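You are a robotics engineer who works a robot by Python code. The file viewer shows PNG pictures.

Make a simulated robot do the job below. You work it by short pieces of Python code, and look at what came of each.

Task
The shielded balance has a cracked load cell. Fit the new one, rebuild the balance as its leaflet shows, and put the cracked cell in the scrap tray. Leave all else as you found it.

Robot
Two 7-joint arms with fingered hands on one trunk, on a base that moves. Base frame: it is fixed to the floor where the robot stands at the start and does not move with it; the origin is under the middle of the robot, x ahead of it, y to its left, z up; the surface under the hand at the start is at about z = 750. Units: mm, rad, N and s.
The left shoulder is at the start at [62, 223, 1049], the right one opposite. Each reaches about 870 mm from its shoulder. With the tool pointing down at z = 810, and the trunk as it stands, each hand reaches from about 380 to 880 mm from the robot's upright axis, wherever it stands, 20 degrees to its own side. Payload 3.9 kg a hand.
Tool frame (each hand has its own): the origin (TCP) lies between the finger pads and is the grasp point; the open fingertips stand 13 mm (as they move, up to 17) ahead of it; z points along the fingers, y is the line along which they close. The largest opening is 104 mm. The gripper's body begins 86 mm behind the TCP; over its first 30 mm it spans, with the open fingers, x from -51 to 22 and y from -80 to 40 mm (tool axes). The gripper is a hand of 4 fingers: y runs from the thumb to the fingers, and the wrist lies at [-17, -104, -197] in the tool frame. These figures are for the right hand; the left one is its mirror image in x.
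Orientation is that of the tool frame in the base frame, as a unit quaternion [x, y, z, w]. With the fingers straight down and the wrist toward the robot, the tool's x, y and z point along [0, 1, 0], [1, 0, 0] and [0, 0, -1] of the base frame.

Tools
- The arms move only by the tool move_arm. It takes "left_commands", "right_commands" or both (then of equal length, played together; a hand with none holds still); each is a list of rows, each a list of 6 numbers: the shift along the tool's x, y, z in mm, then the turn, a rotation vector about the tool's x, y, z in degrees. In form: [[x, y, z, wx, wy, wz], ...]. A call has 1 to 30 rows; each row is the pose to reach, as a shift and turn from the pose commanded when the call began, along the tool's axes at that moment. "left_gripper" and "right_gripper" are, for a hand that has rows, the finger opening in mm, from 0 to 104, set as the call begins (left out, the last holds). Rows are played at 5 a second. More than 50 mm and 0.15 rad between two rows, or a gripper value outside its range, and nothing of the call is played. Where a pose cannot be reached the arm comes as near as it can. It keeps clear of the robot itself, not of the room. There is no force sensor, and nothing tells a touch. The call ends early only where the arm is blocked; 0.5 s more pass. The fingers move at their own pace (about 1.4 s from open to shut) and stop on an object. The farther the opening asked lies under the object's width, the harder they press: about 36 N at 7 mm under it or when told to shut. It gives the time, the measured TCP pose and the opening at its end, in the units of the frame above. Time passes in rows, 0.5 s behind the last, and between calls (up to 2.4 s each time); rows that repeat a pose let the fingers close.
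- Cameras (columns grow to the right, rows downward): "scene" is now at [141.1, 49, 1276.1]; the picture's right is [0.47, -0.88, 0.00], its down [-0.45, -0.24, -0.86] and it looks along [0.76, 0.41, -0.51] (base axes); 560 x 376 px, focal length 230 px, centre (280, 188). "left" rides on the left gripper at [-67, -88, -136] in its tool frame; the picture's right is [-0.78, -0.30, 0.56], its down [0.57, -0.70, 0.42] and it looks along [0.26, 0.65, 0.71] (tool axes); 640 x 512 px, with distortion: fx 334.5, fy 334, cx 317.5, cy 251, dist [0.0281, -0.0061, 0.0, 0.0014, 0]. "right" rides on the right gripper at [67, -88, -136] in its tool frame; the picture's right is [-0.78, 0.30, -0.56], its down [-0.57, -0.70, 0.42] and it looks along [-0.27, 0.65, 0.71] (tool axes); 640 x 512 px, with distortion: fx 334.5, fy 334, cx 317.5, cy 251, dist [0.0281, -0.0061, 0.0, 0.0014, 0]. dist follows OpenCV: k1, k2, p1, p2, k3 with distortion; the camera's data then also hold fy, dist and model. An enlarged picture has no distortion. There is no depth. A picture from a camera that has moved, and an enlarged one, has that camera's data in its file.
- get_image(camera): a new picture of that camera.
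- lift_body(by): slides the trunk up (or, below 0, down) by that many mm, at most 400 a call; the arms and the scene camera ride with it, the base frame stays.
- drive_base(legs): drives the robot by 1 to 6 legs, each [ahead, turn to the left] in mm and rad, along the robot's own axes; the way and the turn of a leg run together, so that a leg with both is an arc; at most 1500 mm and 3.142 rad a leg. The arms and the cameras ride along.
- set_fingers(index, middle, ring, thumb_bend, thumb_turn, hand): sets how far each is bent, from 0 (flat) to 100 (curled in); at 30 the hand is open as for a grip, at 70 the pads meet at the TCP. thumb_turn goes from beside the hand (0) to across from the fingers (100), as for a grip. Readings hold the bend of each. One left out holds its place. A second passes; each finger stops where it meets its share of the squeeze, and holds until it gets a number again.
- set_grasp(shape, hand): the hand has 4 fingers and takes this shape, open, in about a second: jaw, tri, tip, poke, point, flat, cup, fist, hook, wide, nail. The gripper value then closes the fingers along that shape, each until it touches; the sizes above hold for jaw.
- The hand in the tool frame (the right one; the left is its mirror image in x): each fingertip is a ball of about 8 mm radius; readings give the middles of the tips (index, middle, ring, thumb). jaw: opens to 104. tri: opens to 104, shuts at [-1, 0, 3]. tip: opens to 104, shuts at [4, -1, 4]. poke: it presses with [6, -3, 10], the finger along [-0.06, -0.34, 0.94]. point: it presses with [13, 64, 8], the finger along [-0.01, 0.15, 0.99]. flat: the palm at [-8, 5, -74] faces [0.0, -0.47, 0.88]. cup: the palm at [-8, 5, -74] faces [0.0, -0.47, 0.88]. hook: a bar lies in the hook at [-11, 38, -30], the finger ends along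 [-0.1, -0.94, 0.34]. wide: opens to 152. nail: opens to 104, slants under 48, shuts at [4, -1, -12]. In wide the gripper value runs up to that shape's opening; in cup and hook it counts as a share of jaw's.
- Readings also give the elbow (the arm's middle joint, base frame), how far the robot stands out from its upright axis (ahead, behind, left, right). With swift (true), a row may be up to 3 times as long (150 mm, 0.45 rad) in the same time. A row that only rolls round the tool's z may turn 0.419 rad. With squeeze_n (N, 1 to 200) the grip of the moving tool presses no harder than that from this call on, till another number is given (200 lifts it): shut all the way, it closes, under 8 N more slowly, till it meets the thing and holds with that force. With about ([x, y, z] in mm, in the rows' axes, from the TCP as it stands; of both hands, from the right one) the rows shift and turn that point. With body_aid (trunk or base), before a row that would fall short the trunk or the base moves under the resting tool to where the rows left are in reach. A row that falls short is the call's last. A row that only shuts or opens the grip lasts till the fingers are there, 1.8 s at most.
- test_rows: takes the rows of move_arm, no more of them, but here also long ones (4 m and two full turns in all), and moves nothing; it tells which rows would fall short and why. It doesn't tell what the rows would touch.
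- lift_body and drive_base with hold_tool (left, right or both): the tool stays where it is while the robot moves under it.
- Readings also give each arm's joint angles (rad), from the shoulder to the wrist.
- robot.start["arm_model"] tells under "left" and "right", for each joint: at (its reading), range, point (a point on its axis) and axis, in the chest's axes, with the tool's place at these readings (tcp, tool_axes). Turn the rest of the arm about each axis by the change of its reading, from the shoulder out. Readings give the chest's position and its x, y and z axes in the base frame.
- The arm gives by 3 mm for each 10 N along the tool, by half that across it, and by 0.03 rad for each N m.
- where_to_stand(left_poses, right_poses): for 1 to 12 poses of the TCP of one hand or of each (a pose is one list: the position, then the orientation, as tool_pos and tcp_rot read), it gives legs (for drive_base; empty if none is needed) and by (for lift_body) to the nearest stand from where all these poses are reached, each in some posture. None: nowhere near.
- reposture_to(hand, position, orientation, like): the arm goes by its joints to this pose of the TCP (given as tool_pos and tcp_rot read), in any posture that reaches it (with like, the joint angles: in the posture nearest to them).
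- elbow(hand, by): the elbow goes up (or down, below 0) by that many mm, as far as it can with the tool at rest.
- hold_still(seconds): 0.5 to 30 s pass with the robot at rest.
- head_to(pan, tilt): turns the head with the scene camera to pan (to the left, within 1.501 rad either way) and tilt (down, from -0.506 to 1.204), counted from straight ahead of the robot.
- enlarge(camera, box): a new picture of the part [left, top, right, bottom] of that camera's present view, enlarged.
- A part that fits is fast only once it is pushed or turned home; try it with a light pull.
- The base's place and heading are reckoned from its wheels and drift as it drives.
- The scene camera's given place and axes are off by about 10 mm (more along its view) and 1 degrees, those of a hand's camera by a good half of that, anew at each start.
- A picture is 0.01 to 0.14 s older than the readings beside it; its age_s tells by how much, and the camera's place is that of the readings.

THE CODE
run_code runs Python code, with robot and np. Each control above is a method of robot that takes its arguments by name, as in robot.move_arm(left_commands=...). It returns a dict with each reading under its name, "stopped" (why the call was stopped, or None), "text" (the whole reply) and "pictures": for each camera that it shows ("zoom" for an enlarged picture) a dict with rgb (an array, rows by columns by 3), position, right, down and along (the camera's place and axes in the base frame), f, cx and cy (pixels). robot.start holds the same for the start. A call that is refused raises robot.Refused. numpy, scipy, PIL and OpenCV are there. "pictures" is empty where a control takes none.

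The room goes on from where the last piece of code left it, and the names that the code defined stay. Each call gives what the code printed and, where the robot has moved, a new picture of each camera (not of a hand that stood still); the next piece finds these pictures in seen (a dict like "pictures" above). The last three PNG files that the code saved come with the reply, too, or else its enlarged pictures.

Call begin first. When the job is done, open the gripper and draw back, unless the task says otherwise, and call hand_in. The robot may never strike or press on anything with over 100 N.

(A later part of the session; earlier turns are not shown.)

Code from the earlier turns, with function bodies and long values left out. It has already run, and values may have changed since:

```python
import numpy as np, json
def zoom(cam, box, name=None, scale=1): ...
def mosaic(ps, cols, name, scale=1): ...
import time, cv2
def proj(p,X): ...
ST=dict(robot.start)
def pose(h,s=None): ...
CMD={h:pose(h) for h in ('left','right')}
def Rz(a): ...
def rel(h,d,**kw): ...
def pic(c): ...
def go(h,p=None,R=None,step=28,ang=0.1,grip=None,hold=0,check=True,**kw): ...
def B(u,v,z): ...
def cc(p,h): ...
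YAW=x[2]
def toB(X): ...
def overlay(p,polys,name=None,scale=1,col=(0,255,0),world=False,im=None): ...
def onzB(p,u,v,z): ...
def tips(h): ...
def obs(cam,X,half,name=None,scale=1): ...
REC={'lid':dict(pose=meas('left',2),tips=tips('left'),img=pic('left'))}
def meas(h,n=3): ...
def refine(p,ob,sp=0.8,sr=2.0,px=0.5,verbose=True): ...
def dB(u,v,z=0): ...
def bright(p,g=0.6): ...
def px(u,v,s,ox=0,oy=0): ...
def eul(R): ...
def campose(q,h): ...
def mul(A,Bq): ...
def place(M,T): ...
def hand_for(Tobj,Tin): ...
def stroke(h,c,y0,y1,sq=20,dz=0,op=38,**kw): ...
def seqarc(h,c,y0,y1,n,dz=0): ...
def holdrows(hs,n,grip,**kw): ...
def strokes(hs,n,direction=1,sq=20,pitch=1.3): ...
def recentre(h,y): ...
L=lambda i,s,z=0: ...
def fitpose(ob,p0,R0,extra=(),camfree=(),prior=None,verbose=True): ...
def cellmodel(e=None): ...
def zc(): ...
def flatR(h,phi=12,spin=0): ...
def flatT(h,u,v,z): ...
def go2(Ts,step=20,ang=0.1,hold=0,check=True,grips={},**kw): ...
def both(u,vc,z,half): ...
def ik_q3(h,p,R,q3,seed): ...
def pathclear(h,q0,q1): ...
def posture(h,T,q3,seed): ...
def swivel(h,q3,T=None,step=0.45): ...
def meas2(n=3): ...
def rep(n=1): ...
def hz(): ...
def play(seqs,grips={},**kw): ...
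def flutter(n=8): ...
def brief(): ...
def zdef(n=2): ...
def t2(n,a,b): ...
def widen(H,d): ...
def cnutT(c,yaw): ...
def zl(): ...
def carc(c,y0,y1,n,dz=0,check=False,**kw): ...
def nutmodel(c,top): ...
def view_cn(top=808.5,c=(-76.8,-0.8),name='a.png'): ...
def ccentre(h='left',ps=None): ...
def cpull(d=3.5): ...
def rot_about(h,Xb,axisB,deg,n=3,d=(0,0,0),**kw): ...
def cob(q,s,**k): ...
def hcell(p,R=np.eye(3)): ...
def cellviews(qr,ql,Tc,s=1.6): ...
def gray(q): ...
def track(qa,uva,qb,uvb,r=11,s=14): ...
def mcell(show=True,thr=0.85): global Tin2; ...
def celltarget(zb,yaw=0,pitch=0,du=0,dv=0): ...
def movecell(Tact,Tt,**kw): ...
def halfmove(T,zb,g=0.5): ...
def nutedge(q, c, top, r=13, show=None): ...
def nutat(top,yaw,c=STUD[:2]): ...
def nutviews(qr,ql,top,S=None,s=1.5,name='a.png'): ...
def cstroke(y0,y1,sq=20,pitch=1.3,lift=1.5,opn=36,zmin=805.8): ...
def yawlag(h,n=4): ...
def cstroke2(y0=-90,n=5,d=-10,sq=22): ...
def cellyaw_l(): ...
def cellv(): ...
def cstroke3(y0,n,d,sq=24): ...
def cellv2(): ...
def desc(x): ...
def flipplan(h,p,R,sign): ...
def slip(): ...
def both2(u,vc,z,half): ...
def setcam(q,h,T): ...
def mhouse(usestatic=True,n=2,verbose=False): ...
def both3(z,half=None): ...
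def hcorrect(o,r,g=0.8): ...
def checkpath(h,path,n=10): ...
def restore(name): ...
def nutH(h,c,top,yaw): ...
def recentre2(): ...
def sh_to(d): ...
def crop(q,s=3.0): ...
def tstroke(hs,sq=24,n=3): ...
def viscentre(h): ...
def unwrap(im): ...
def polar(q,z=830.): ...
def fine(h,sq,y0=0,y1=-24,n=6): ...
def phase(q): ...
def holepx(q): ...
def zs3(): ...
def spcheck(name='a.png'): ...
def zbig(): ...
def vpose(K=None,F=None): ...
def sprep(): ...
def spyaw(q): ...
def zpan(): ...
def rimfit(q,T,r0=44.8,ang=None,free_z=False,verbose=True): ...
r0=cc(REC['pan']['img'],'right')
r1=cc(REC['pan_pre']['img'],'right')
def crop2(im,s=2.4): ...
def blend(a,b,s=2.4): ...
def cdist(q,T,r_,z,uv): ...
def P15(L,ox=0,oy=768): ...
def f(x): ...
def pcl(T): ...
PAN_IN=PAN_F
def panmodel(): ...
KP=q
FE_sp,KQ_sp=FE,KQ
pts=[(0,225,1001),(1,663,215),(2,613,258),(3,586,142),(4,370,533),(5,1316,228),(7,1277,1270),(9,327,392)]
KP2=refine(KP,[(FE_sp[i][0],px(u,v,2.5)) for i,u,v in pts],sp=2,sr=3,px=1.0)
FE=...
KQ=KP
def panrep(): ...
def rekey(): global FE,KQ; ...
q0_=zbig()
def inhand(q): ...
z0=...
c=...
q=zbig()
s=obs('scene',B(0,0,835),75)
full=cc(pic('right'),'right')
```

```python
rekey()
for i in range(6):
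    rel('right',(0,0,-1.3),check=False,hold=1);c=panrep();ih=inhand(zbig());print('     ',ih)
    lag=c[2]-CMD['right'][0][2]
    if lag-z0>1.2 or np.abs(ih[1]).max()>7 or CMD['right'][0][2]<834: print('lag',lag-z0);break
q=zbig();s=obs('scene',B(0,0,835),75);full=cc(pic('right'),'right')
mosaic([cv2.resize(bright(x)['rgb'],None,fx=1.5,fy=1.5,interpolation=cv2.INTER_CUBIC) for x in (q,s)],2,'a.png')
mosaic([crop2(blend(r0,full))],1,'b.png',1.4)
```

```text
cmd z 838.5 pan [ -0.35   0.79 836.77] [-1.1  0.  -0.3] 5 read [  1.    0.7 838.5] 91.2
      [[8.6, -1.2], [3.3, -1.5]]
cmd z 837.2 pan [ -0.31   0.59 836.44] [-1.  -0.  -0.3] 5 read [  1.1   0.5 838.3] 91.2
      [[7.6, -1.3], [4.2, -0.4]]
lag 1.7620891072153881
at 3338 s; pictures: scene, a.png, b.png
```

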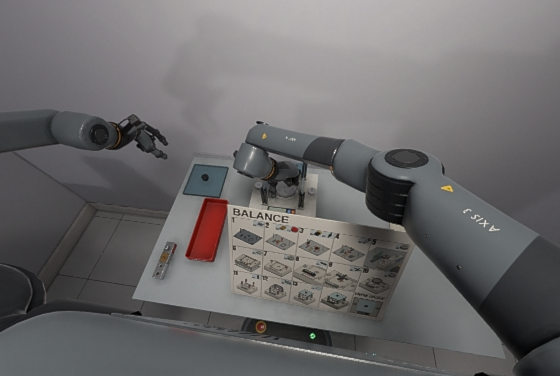

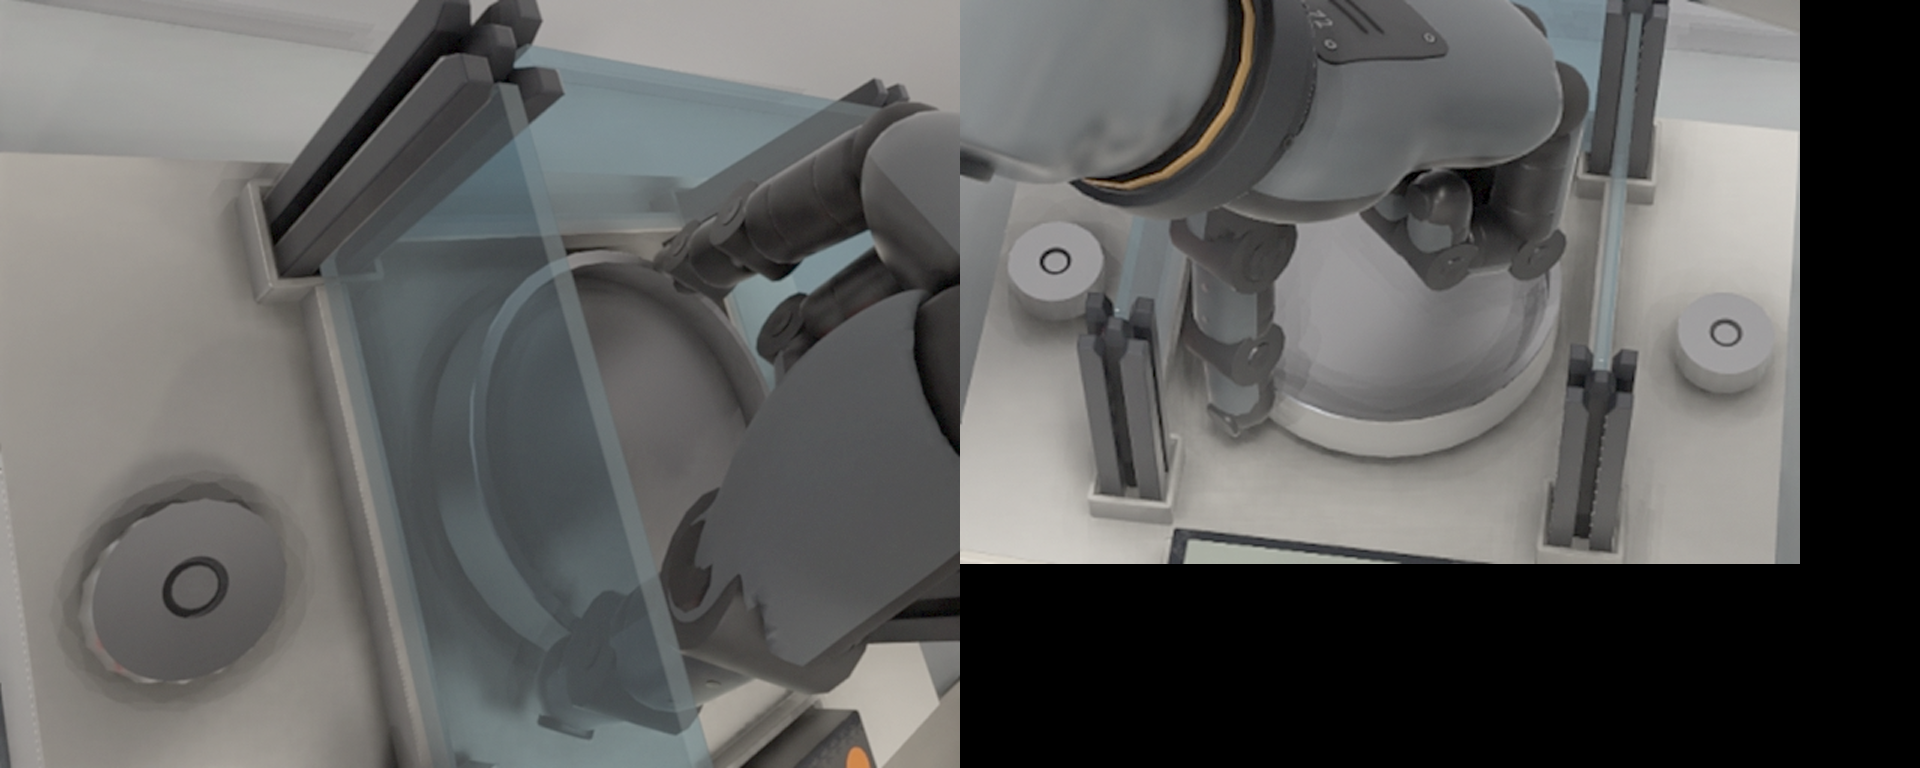

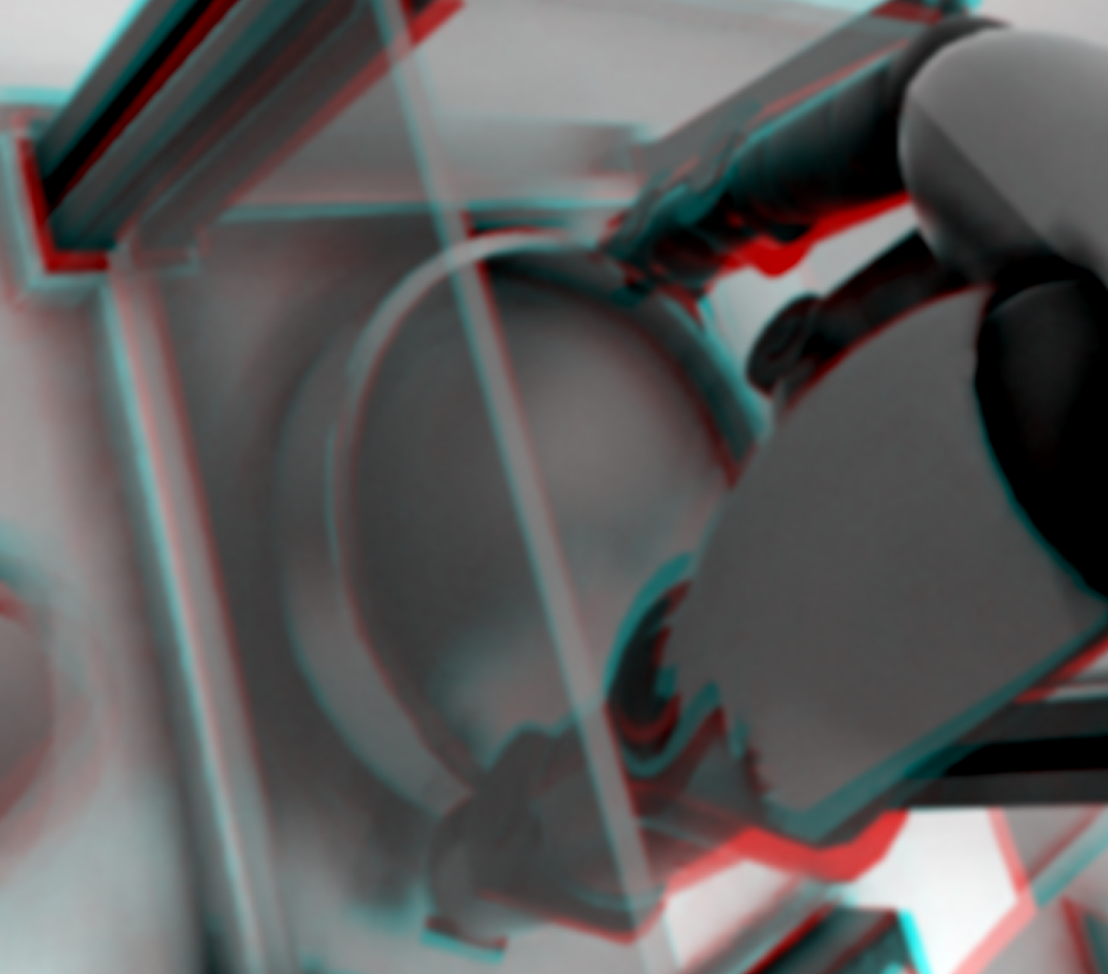

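```python
rel('right',(0,0,1.5),check=False)
go('right',grip=97,hold=6,check=False)
s1=obs('scene',B(0,0,835),75);f1=cc(pic('right'),'right')
T1=campose(r1,'right')
go('right',*REC['pan']['cmd'],step=1.5,ang=0.02,check=False,hold=1)
f2=cc(pic('right'),'right');print(toB(campose(f2,'right')[0]),toB(T1[0]),ST['right_width'])
def alignto(ref,q,boxes):
    out=[]
    for uv in boxes: u,sc=track(ref,uv,q,uv,r=12,s=12);out.append(((u-uv).round(1).tolist(),round(sc,2)))
    return out
print(alignto(r1,f2,[np.array(x,float) for x in [(147,243),(222,160),(108,380),(245,275),(232,320),(290,238)]]))
mosaic([crop2(blend(r1,f1)),crop2(blend(r1,f2))],2,'b.png',1.2)
mosaic([cv2.resize(bright(x)['rgb'],None,fx=1.5,fy=1.5,interpolation=cv2.INTER_CUBIC) for x in (s,s1)],2,'a.png')
```

```text
[ -4.34  -6.51 837.81] [ -6.28  -2.12 834.95] 94.1
[([-11.1, 4.0], 0.99), ([-12.0, 2.0], 0.95), ([-10.8, 8.8], 0.98), ([-4.2, 1.6], 0.98), ([-4.3, 4.5], 0.96), ([-6.9, 2.7], 0.91)]
at 3343 s; pictures: scene, right, b.png, a.png
```

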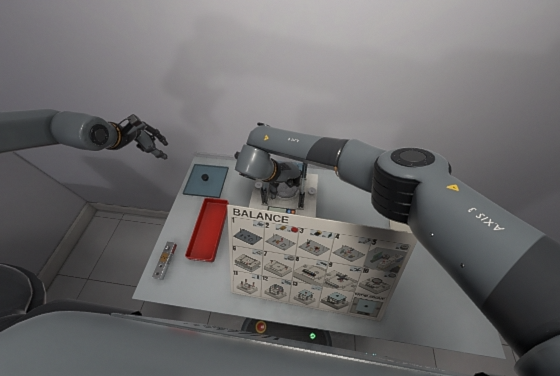

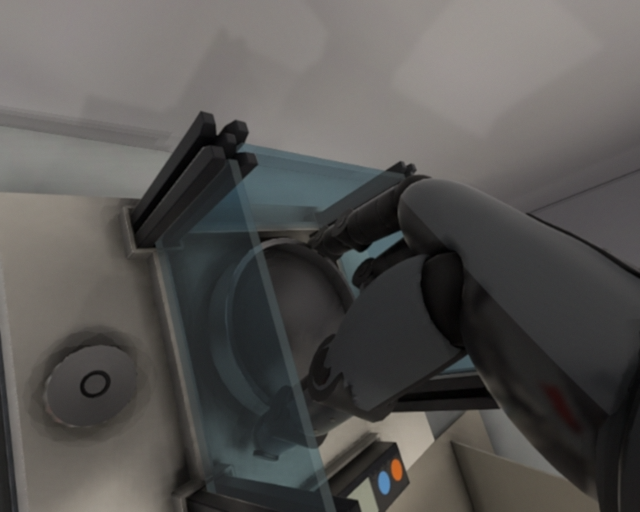

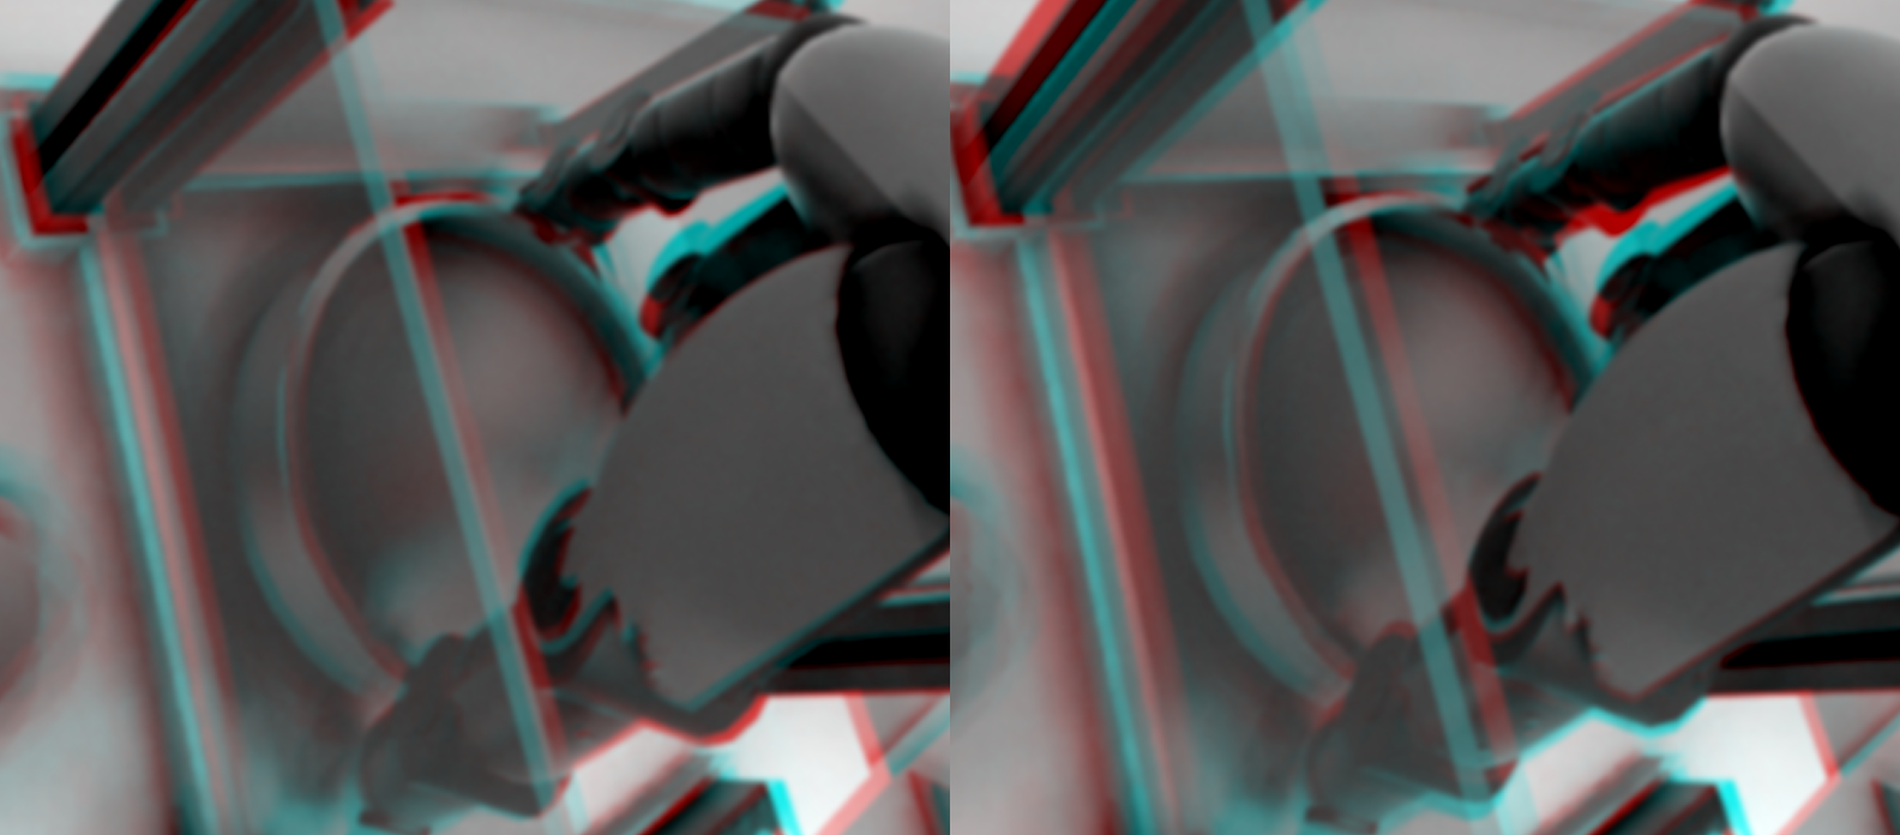

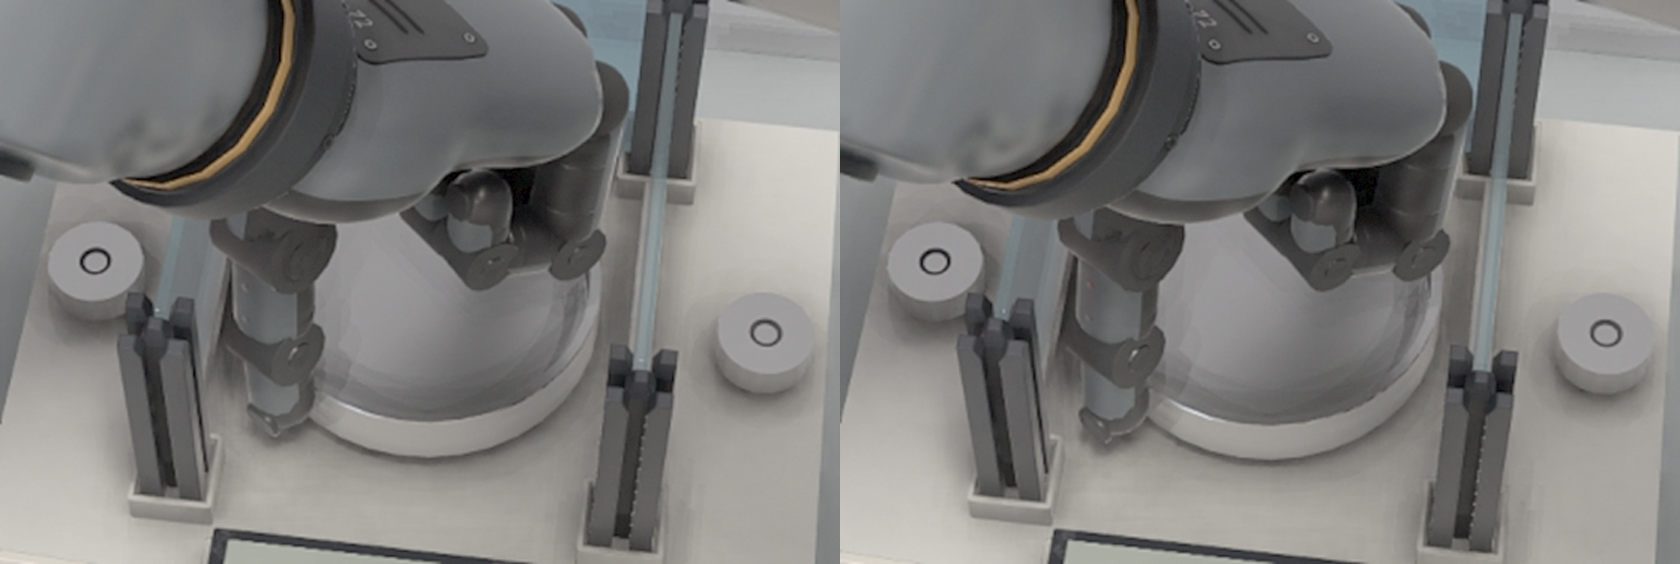

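```python
Tc=hand_for((B(-0.2,0.3,838.5),Rz(YAW-0.6)),PAN_IN)
m=meas('right',2);print(toB(m[0]),toB(CMD['right'][0]),toB(Tc[0]))
go('right',CMD['right'][0]+dB(0.8,3.2,1.5),Tc[1],step=1.5,check=False,hold=1);c=panrep();print(tips('right'))
f2=cc(pic('right'),'right');s1=obs('scene',B(0,0,835),75)
mosaic([crop2(blend(r1,f2)),cv2.resize(bright(s1)['rgb'],None,fx=1.5,fy=1.5,interpolation=cv2.INTER_CUBIC)],2,'a.png',1.1)
```

```text
[ -4.    -6.25 837.41] [ -3.51  -3.94 835.87] [ -2.71  -3.64 838.57]
cmd z 837.4 pan [ -1.46  -0.3  835.49] [-1.  -0.  -0.7] 5 read [ -1.1  -0.8 837.6] 93.2
[[12.1, 52.9, 5.2], [-10.8, -2.4, -58.5], [-29.7, -3.9, -64.6], [-1.5, -52.9, 3.0]]
at 3345 s; pictures: scene, a.png
```

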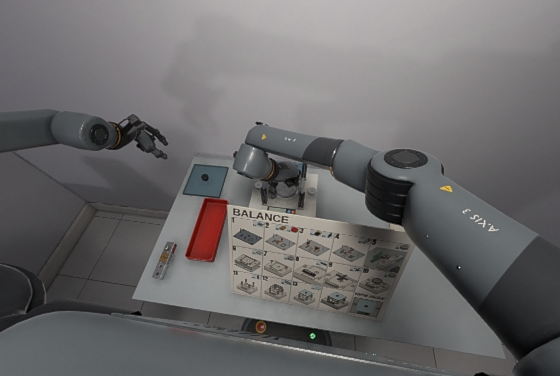

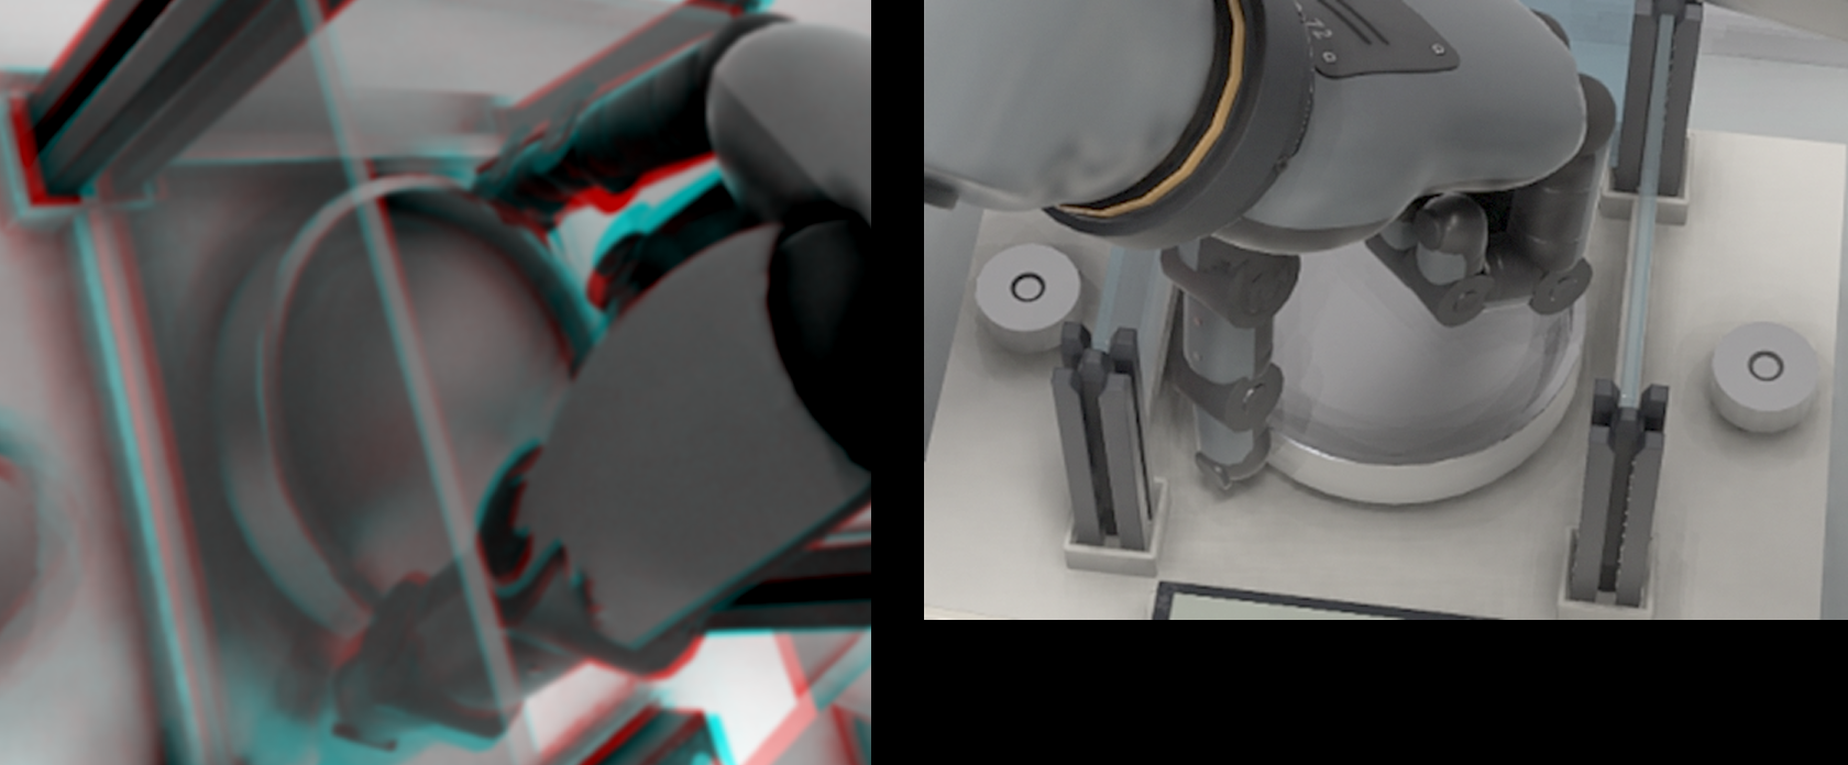

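```python
go('right',CMD['right'][0]+dB(0,0.6,0),grip=101,hold=4,check=False);print(tips('right'),ST['right_width'])
ims=[obs('scene',B(0,0,835),75)]
rel('right',(0,0,8),step=2,check=False);ims.append(obs('scene',B(0,0,835),75));print(toB(mul(pose('right'),PAN_IN)[0]).round(1))
rel('right',(0,0,14),step=3,check=False);ims.append(obs('scene',B(0,0,835),75));print(toB(mul(pose('right'),PAN_IN)[0]).round(1))
ims.append(zbig())
mosaic([cv2.resize(bright(x)['rgb'],None,fx=1.4,fy=1.4,interpolation=cv2.INTER_CUBIC) for x in ims],2,'a.png')
```

```text
[[11.4, 48.1, 5.8], [-10.8, -2.4, -58.5], [-29.7, -3.9, -64.6], [-1.0, -55.7, 1.7]] 86.7
[ -0.7   1.2 844. ]
[ -1.5  -0.5 859. ]
at 3358 s; pictures: scene, right, a.png
```

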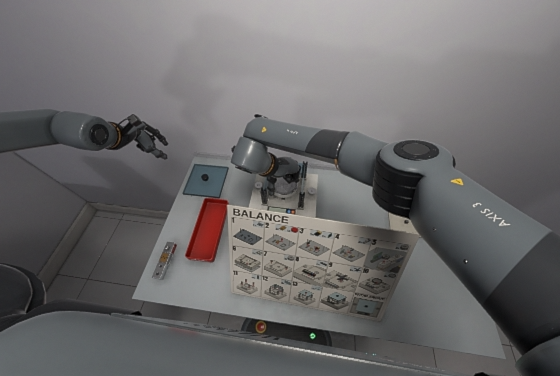

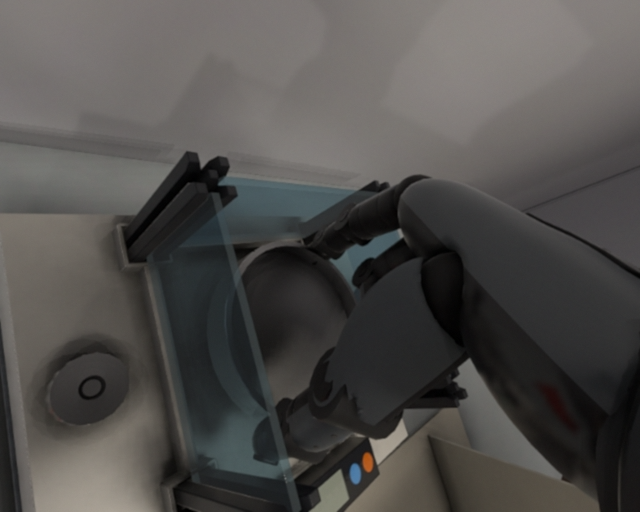

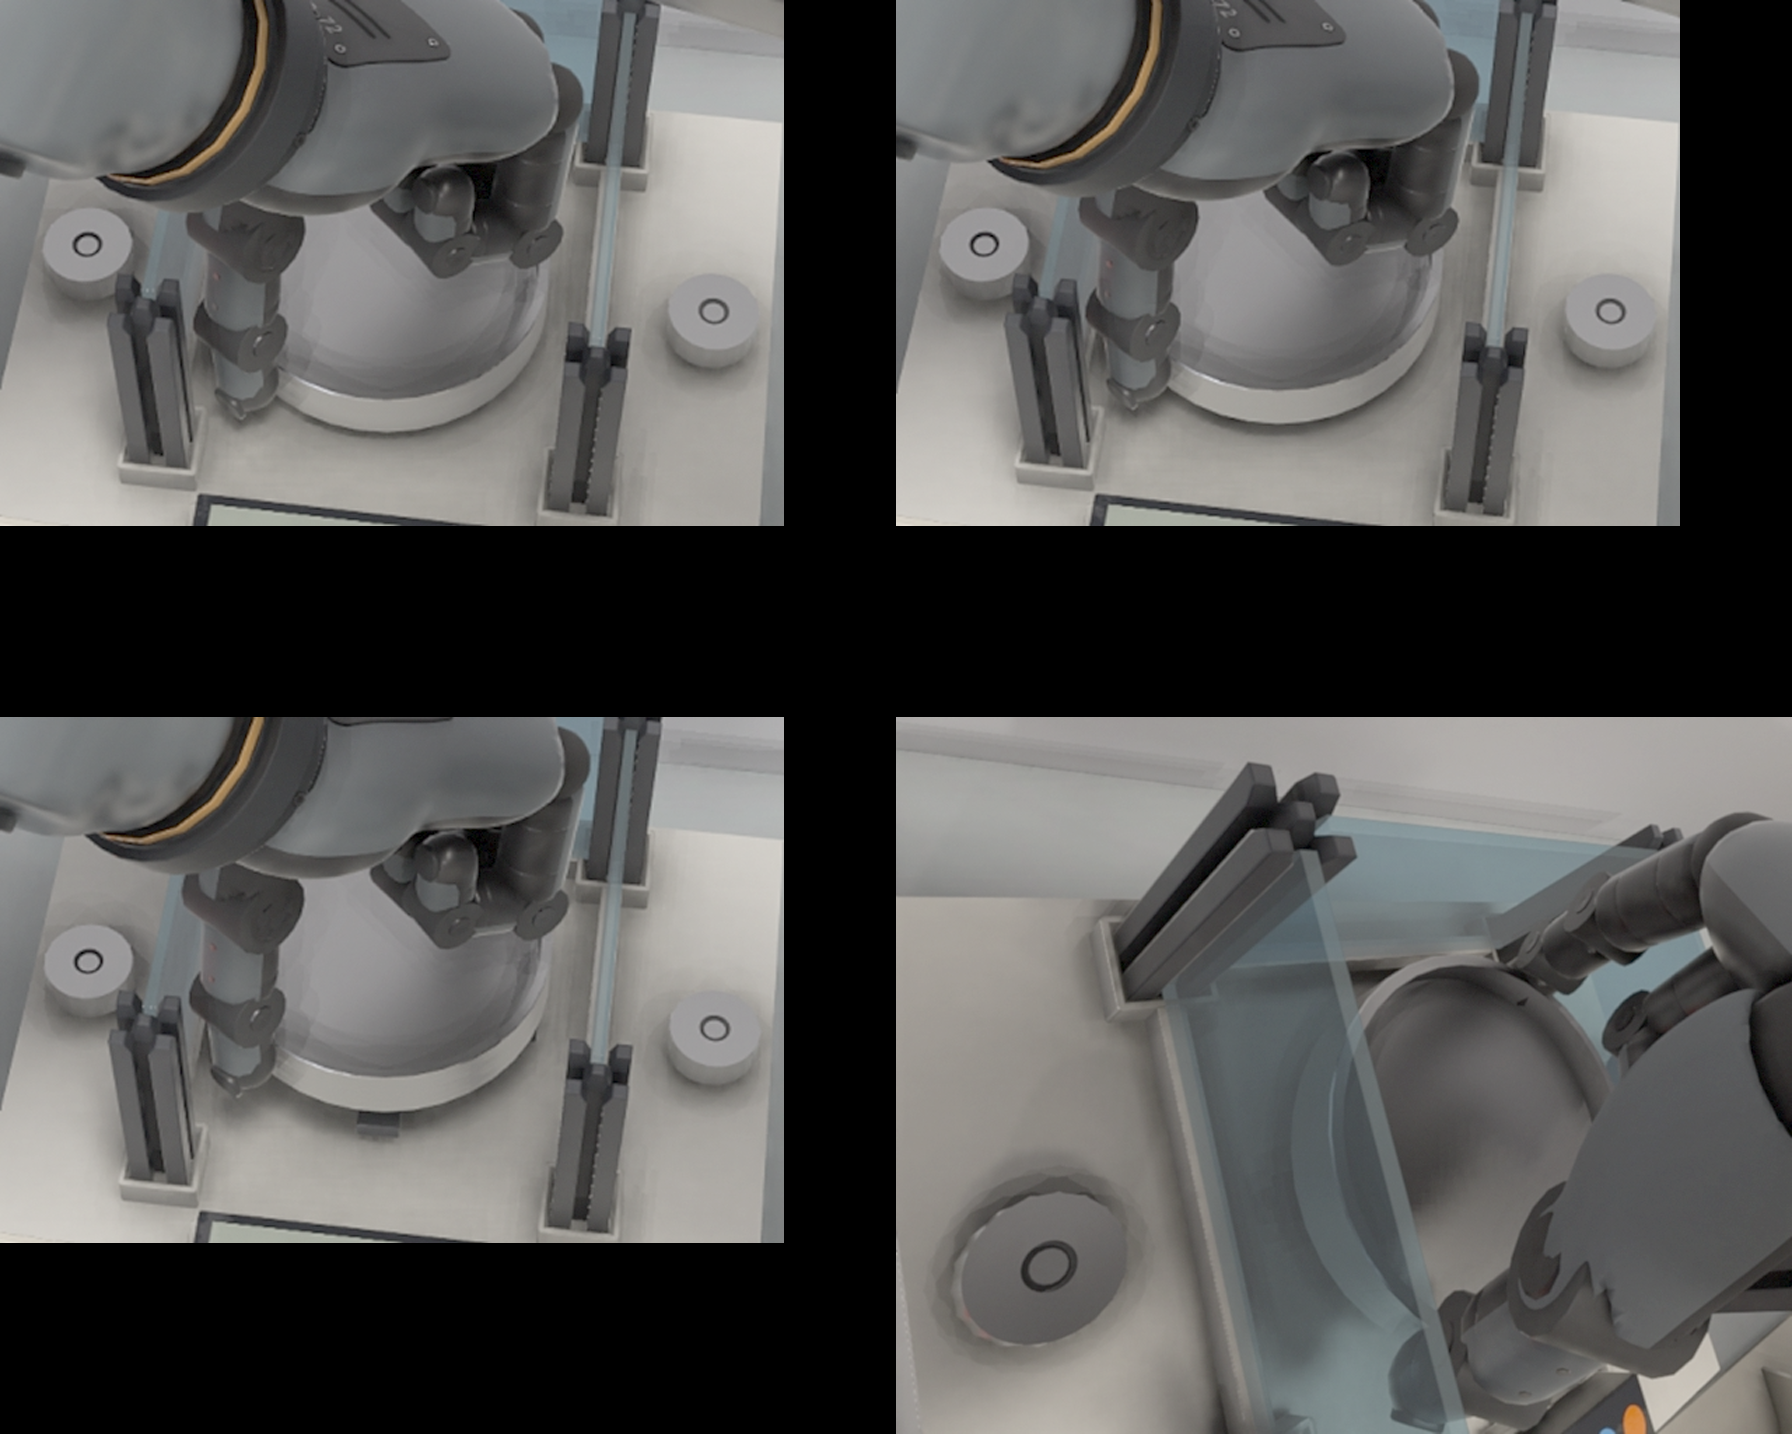

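```python
print(tips('right'),ST['right_width']);print({k:v for k,v in ST.items() if 'right' in k and k not in('right_joint angles',)})
a=cc(zoom('right',[270,170,430,298]),'right');b=cc(zoom('right',[220,350,380,478]),'right');s=obs('scene',B(45,-45,870),45);q=zpan()
Pn=mul(campose(q,'right'),PAN_IN)
mosaic([cv2.resize(bright(x)['rgb'],None,fx=1.4,fy=1.4,interpolation=cv2.INTER_CUBIC) for x in (a,b,s)]+[overlay(bright(q),place(panmodel(),Pn),world=True,scale=1.4)],2,'a.png')
```

```text
[[11.5, 45.7, 6.8], [-10.8, -2.4, -58.5], [-29.7, -3.9, -64.6], [-1.0, -55.7, 1.7]] 86.8
{'right_tool_pos': [703.2, 490.5, 859.1], 'right_tcp_rot': [0.901, 0.427, -0.065, 0.03], 'right_width': 86.8, 'right_shape': 'tip', 'right_bend': [40.0, 100.0, 100.0, 38.0, 98.0], 'right_fingertips': [[11.5, 45.7, 6.8], [-10.8, -2.4, -58.5], [-29.7, -3.9, -64.6], [-1.0, -55.7, 1.7]], 'right_elbow': [533.0, 273.8, 1203.9], "right joints allow a turn about the tool's z of": [0.349, -1.571]}
at 3362 s; pictures: a.png
```

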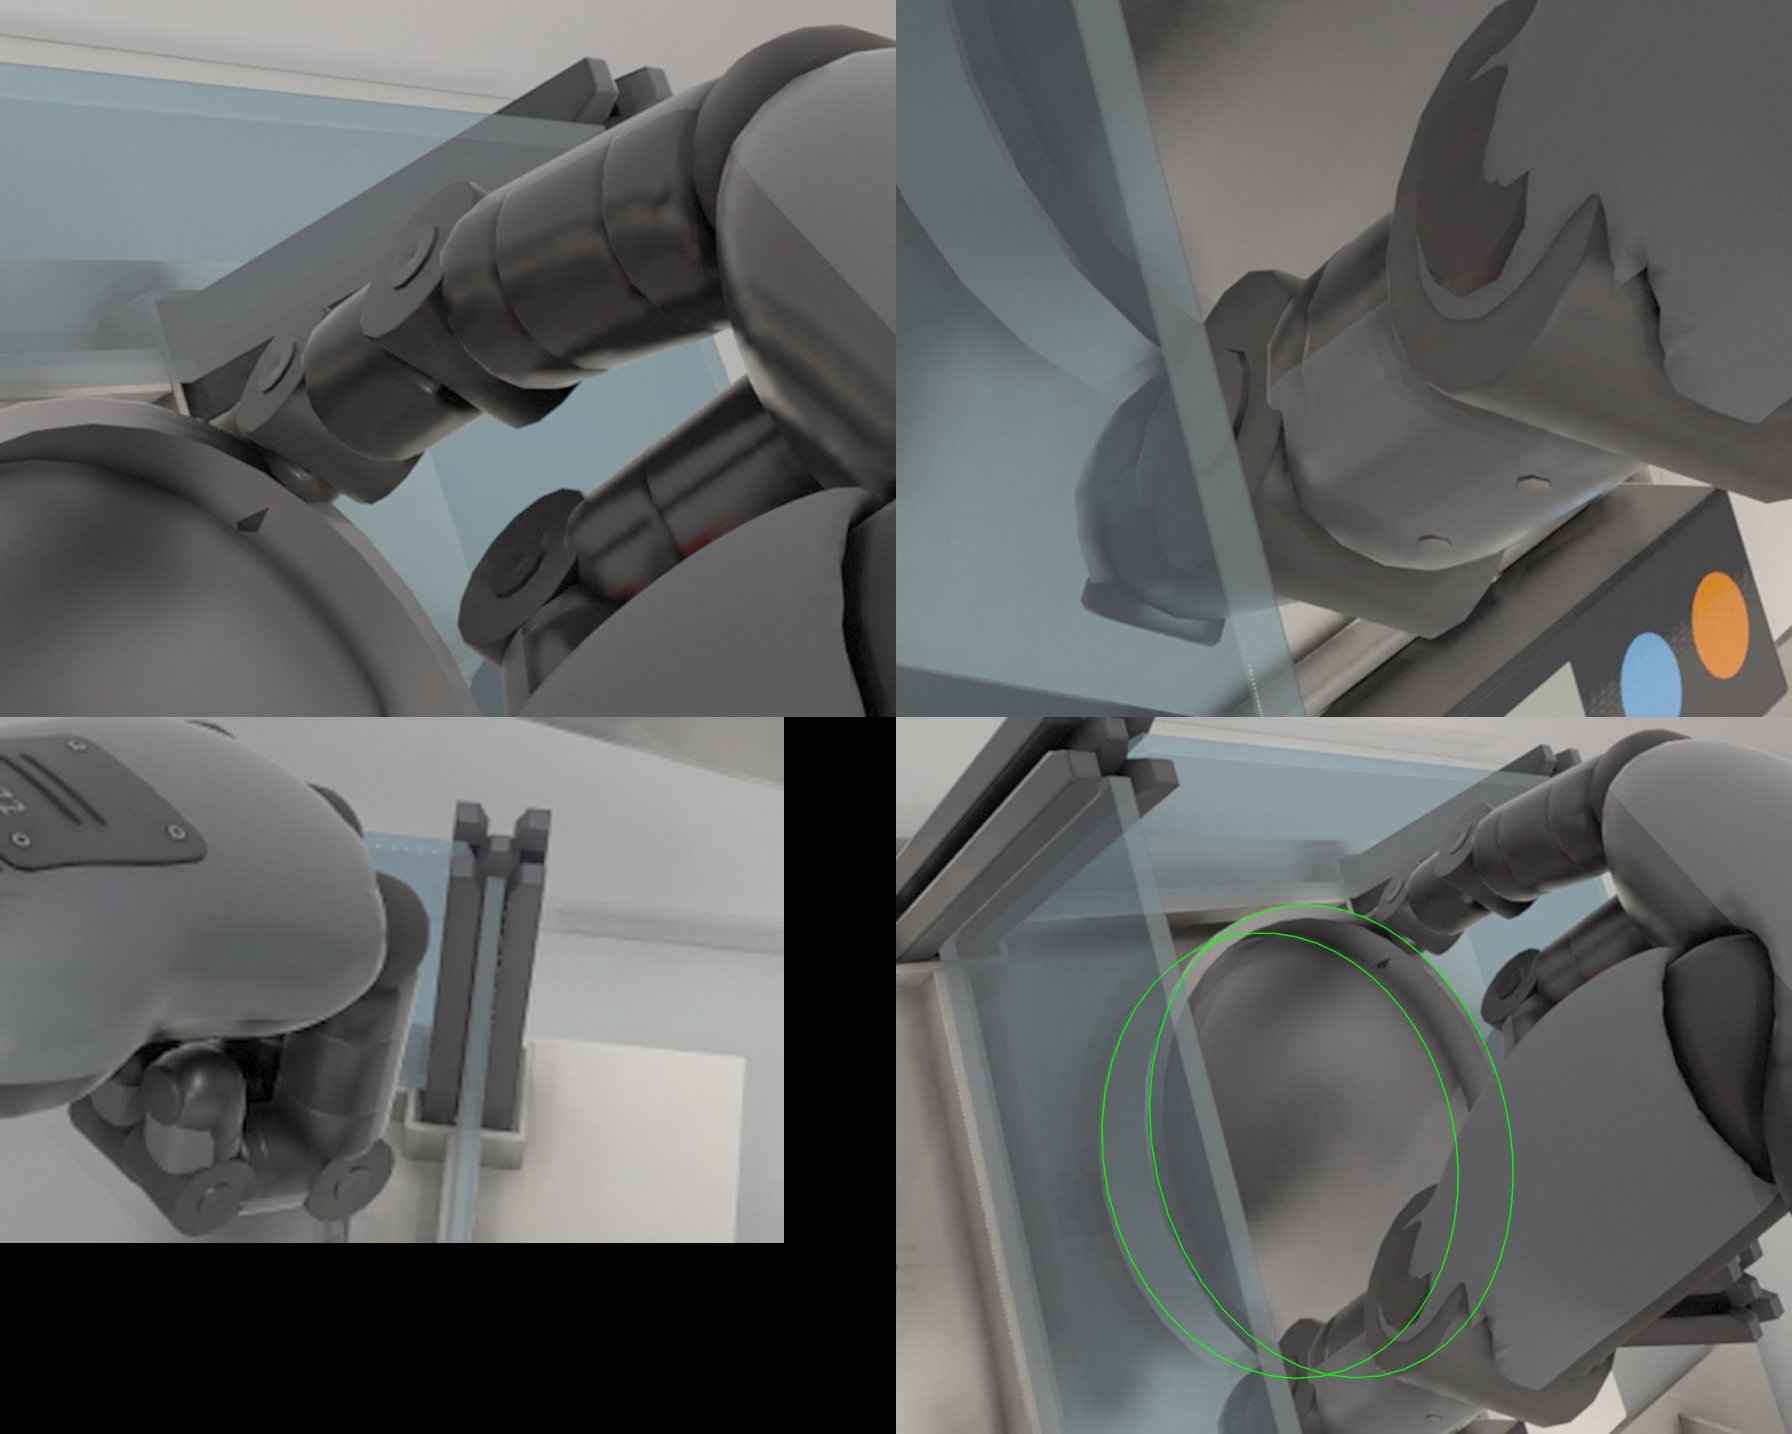

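```python
def panread(n=2):
    m=meas('right',n);return toB(mul(m,PAN_IN)[0])
c=panread();print(c.round(1),tips('right')[0],ST['right_width'])
rel('right',dB(-0.3-c[0],-0.3-c[1],-(c[2]-848)),step=3,check=False,hold=1);c=panread();print(c.round(1),tips('right')[0],ST['right_width'])
q=zpan();Pn=mul(campose(q,'right'),PAN_IN);s=obs('scene',B(0,0,835),75)
mosaic([overlay(bright(q),place(panmodel(),Pn),world=True,scale=1.4),cv2.resize(bright(s)['rgb'],None,fx=1.5,fy=1.5,interpolation=cv2.INTER_CUBIC)],2,'a.png');print(panrep())
```

```text
[ -1.4   0.  859.2] [11.5, 45.7, 6.8] 86.8
[ -1.2   1.  848.2] [11.5, 45.7, 6.8] 86.8
cmd z 848.2 pan [ -0.83   1.02 845.77] [-1.   0.2 -0.5] 6 read [ -0.7   0.6 848.1] 86.8
[ -0.83   1.02 845.77]
at 3373 s; pictures: scene, right, a.png
```

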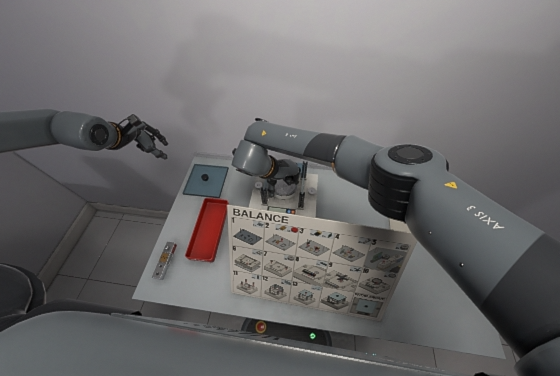

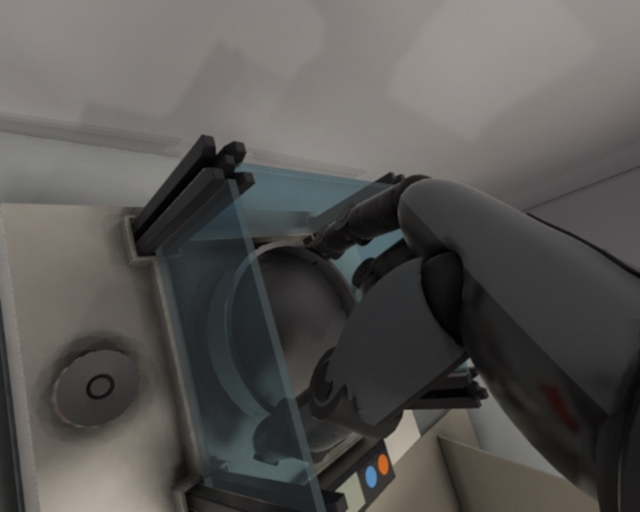

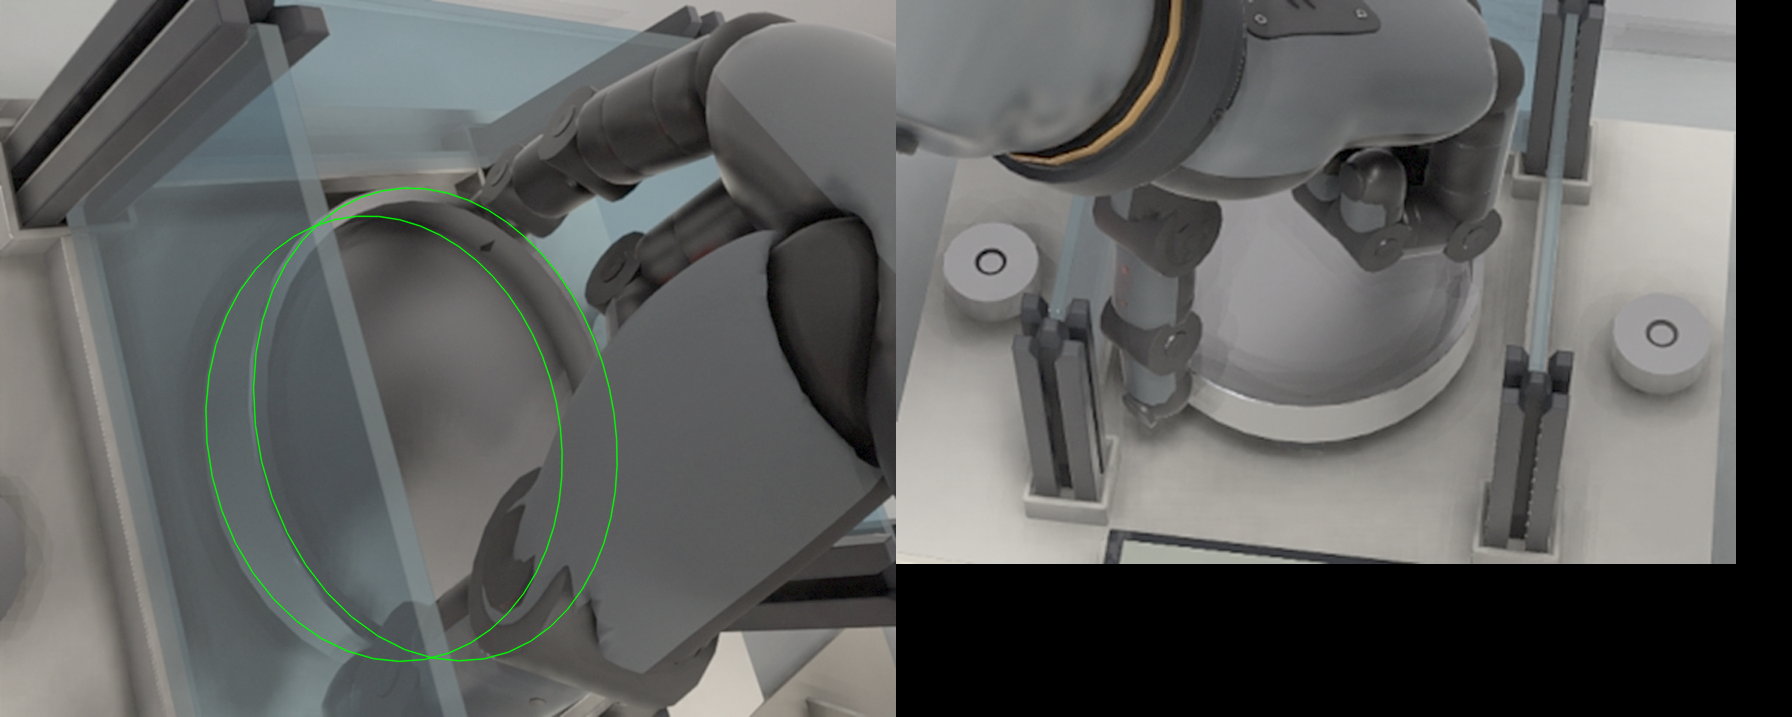

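```python
rekey();rel('right',dB(0.9,-1.3,0),check=False,hold=1);c=panrep();z0=c[2]-CMD['right'][0][2]
for i in range(9):
    rel('right',(0,0,-1.5),check=False,hold=1);c=panrep()
    lag=c[2]-CMD['right'][0][2]
    if lag-z0>1.3 or CMD['right'][0][2]<836: print('lag',lag-z0);break
print(tips('right'))
q=zpan();s=obs('scene',B(0,0,835),75)
mosaic([cv2.resize(bright(x)['rgb'],None,fx=1.5,fy=1.5,interpolation=cv2.INTER_CUBIC) for x in (q,s)],2,'a.png')
```

```text
cmd z 848.2 pan [  0.6   -0.56 846.2 ] [-1.   0.2 -0.5] 6 read [  1.9  -1.3 849.2] 86.8
cmd z 846.7 pan [  0.8   -0.57 844.59] [-1.   0.2 -0.5] 6 read [  1.7  -1.1 846.7] 86.8
cmd z 845.2 pan [  0.14  -0.42 842.37] [-1.   0.2 -0.6] 6 read [  0.4   0.2 844.3] 86.8
cmd z 843.7 pan [  0.81  -1.14 841.27] [-1.   0.2 -0.6] 6 read [  1.5  -0.5 843.3] 86.8
cmd z 842.2 pan [  0.21  -0.84 839.11] [-1.   0.2 -0.6] 5 read [  1.9  -1.4 840.8] 86.8
cmd z 840.7 pan [  0.34  -0.69 837.73] [-1.   0.2 -0.6] 5 read [  2.   -1.4 839.2] 86.8
cmd z 839.2 pan [ -0.44  -0.7  836.17] [-1.   0.2 -0.6] 5 read [  0.6  -0.6 837.4] 86.8
cmd z 837.7 pan [ -0.37  -0.33 834.39] [-1.   0.1 -0.6] 5 read [  0.5  -2.1 836.7] 86.8
cmd z 836.2 pan [ -0.34  -0.14 834.12] [-1.   0.1 -0.7] 5 read [  0.6  -1.8 836.4] 86.8
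cmd z 834.7 pan [ -1.06  -0.67 833.42] [-1.   0.1 -0.6] 5 read [ -0.6   1.2 835.9] 86.8
lag 0.7243642721934975
[[11.5, 45.7, 6.8], [-10.8, -2.4, -58.5], [-29.7, -3.9, -64.6], [-0.9, -56.5, 2.4]]
at 3393 s; pictures: scene, right, a.png
```

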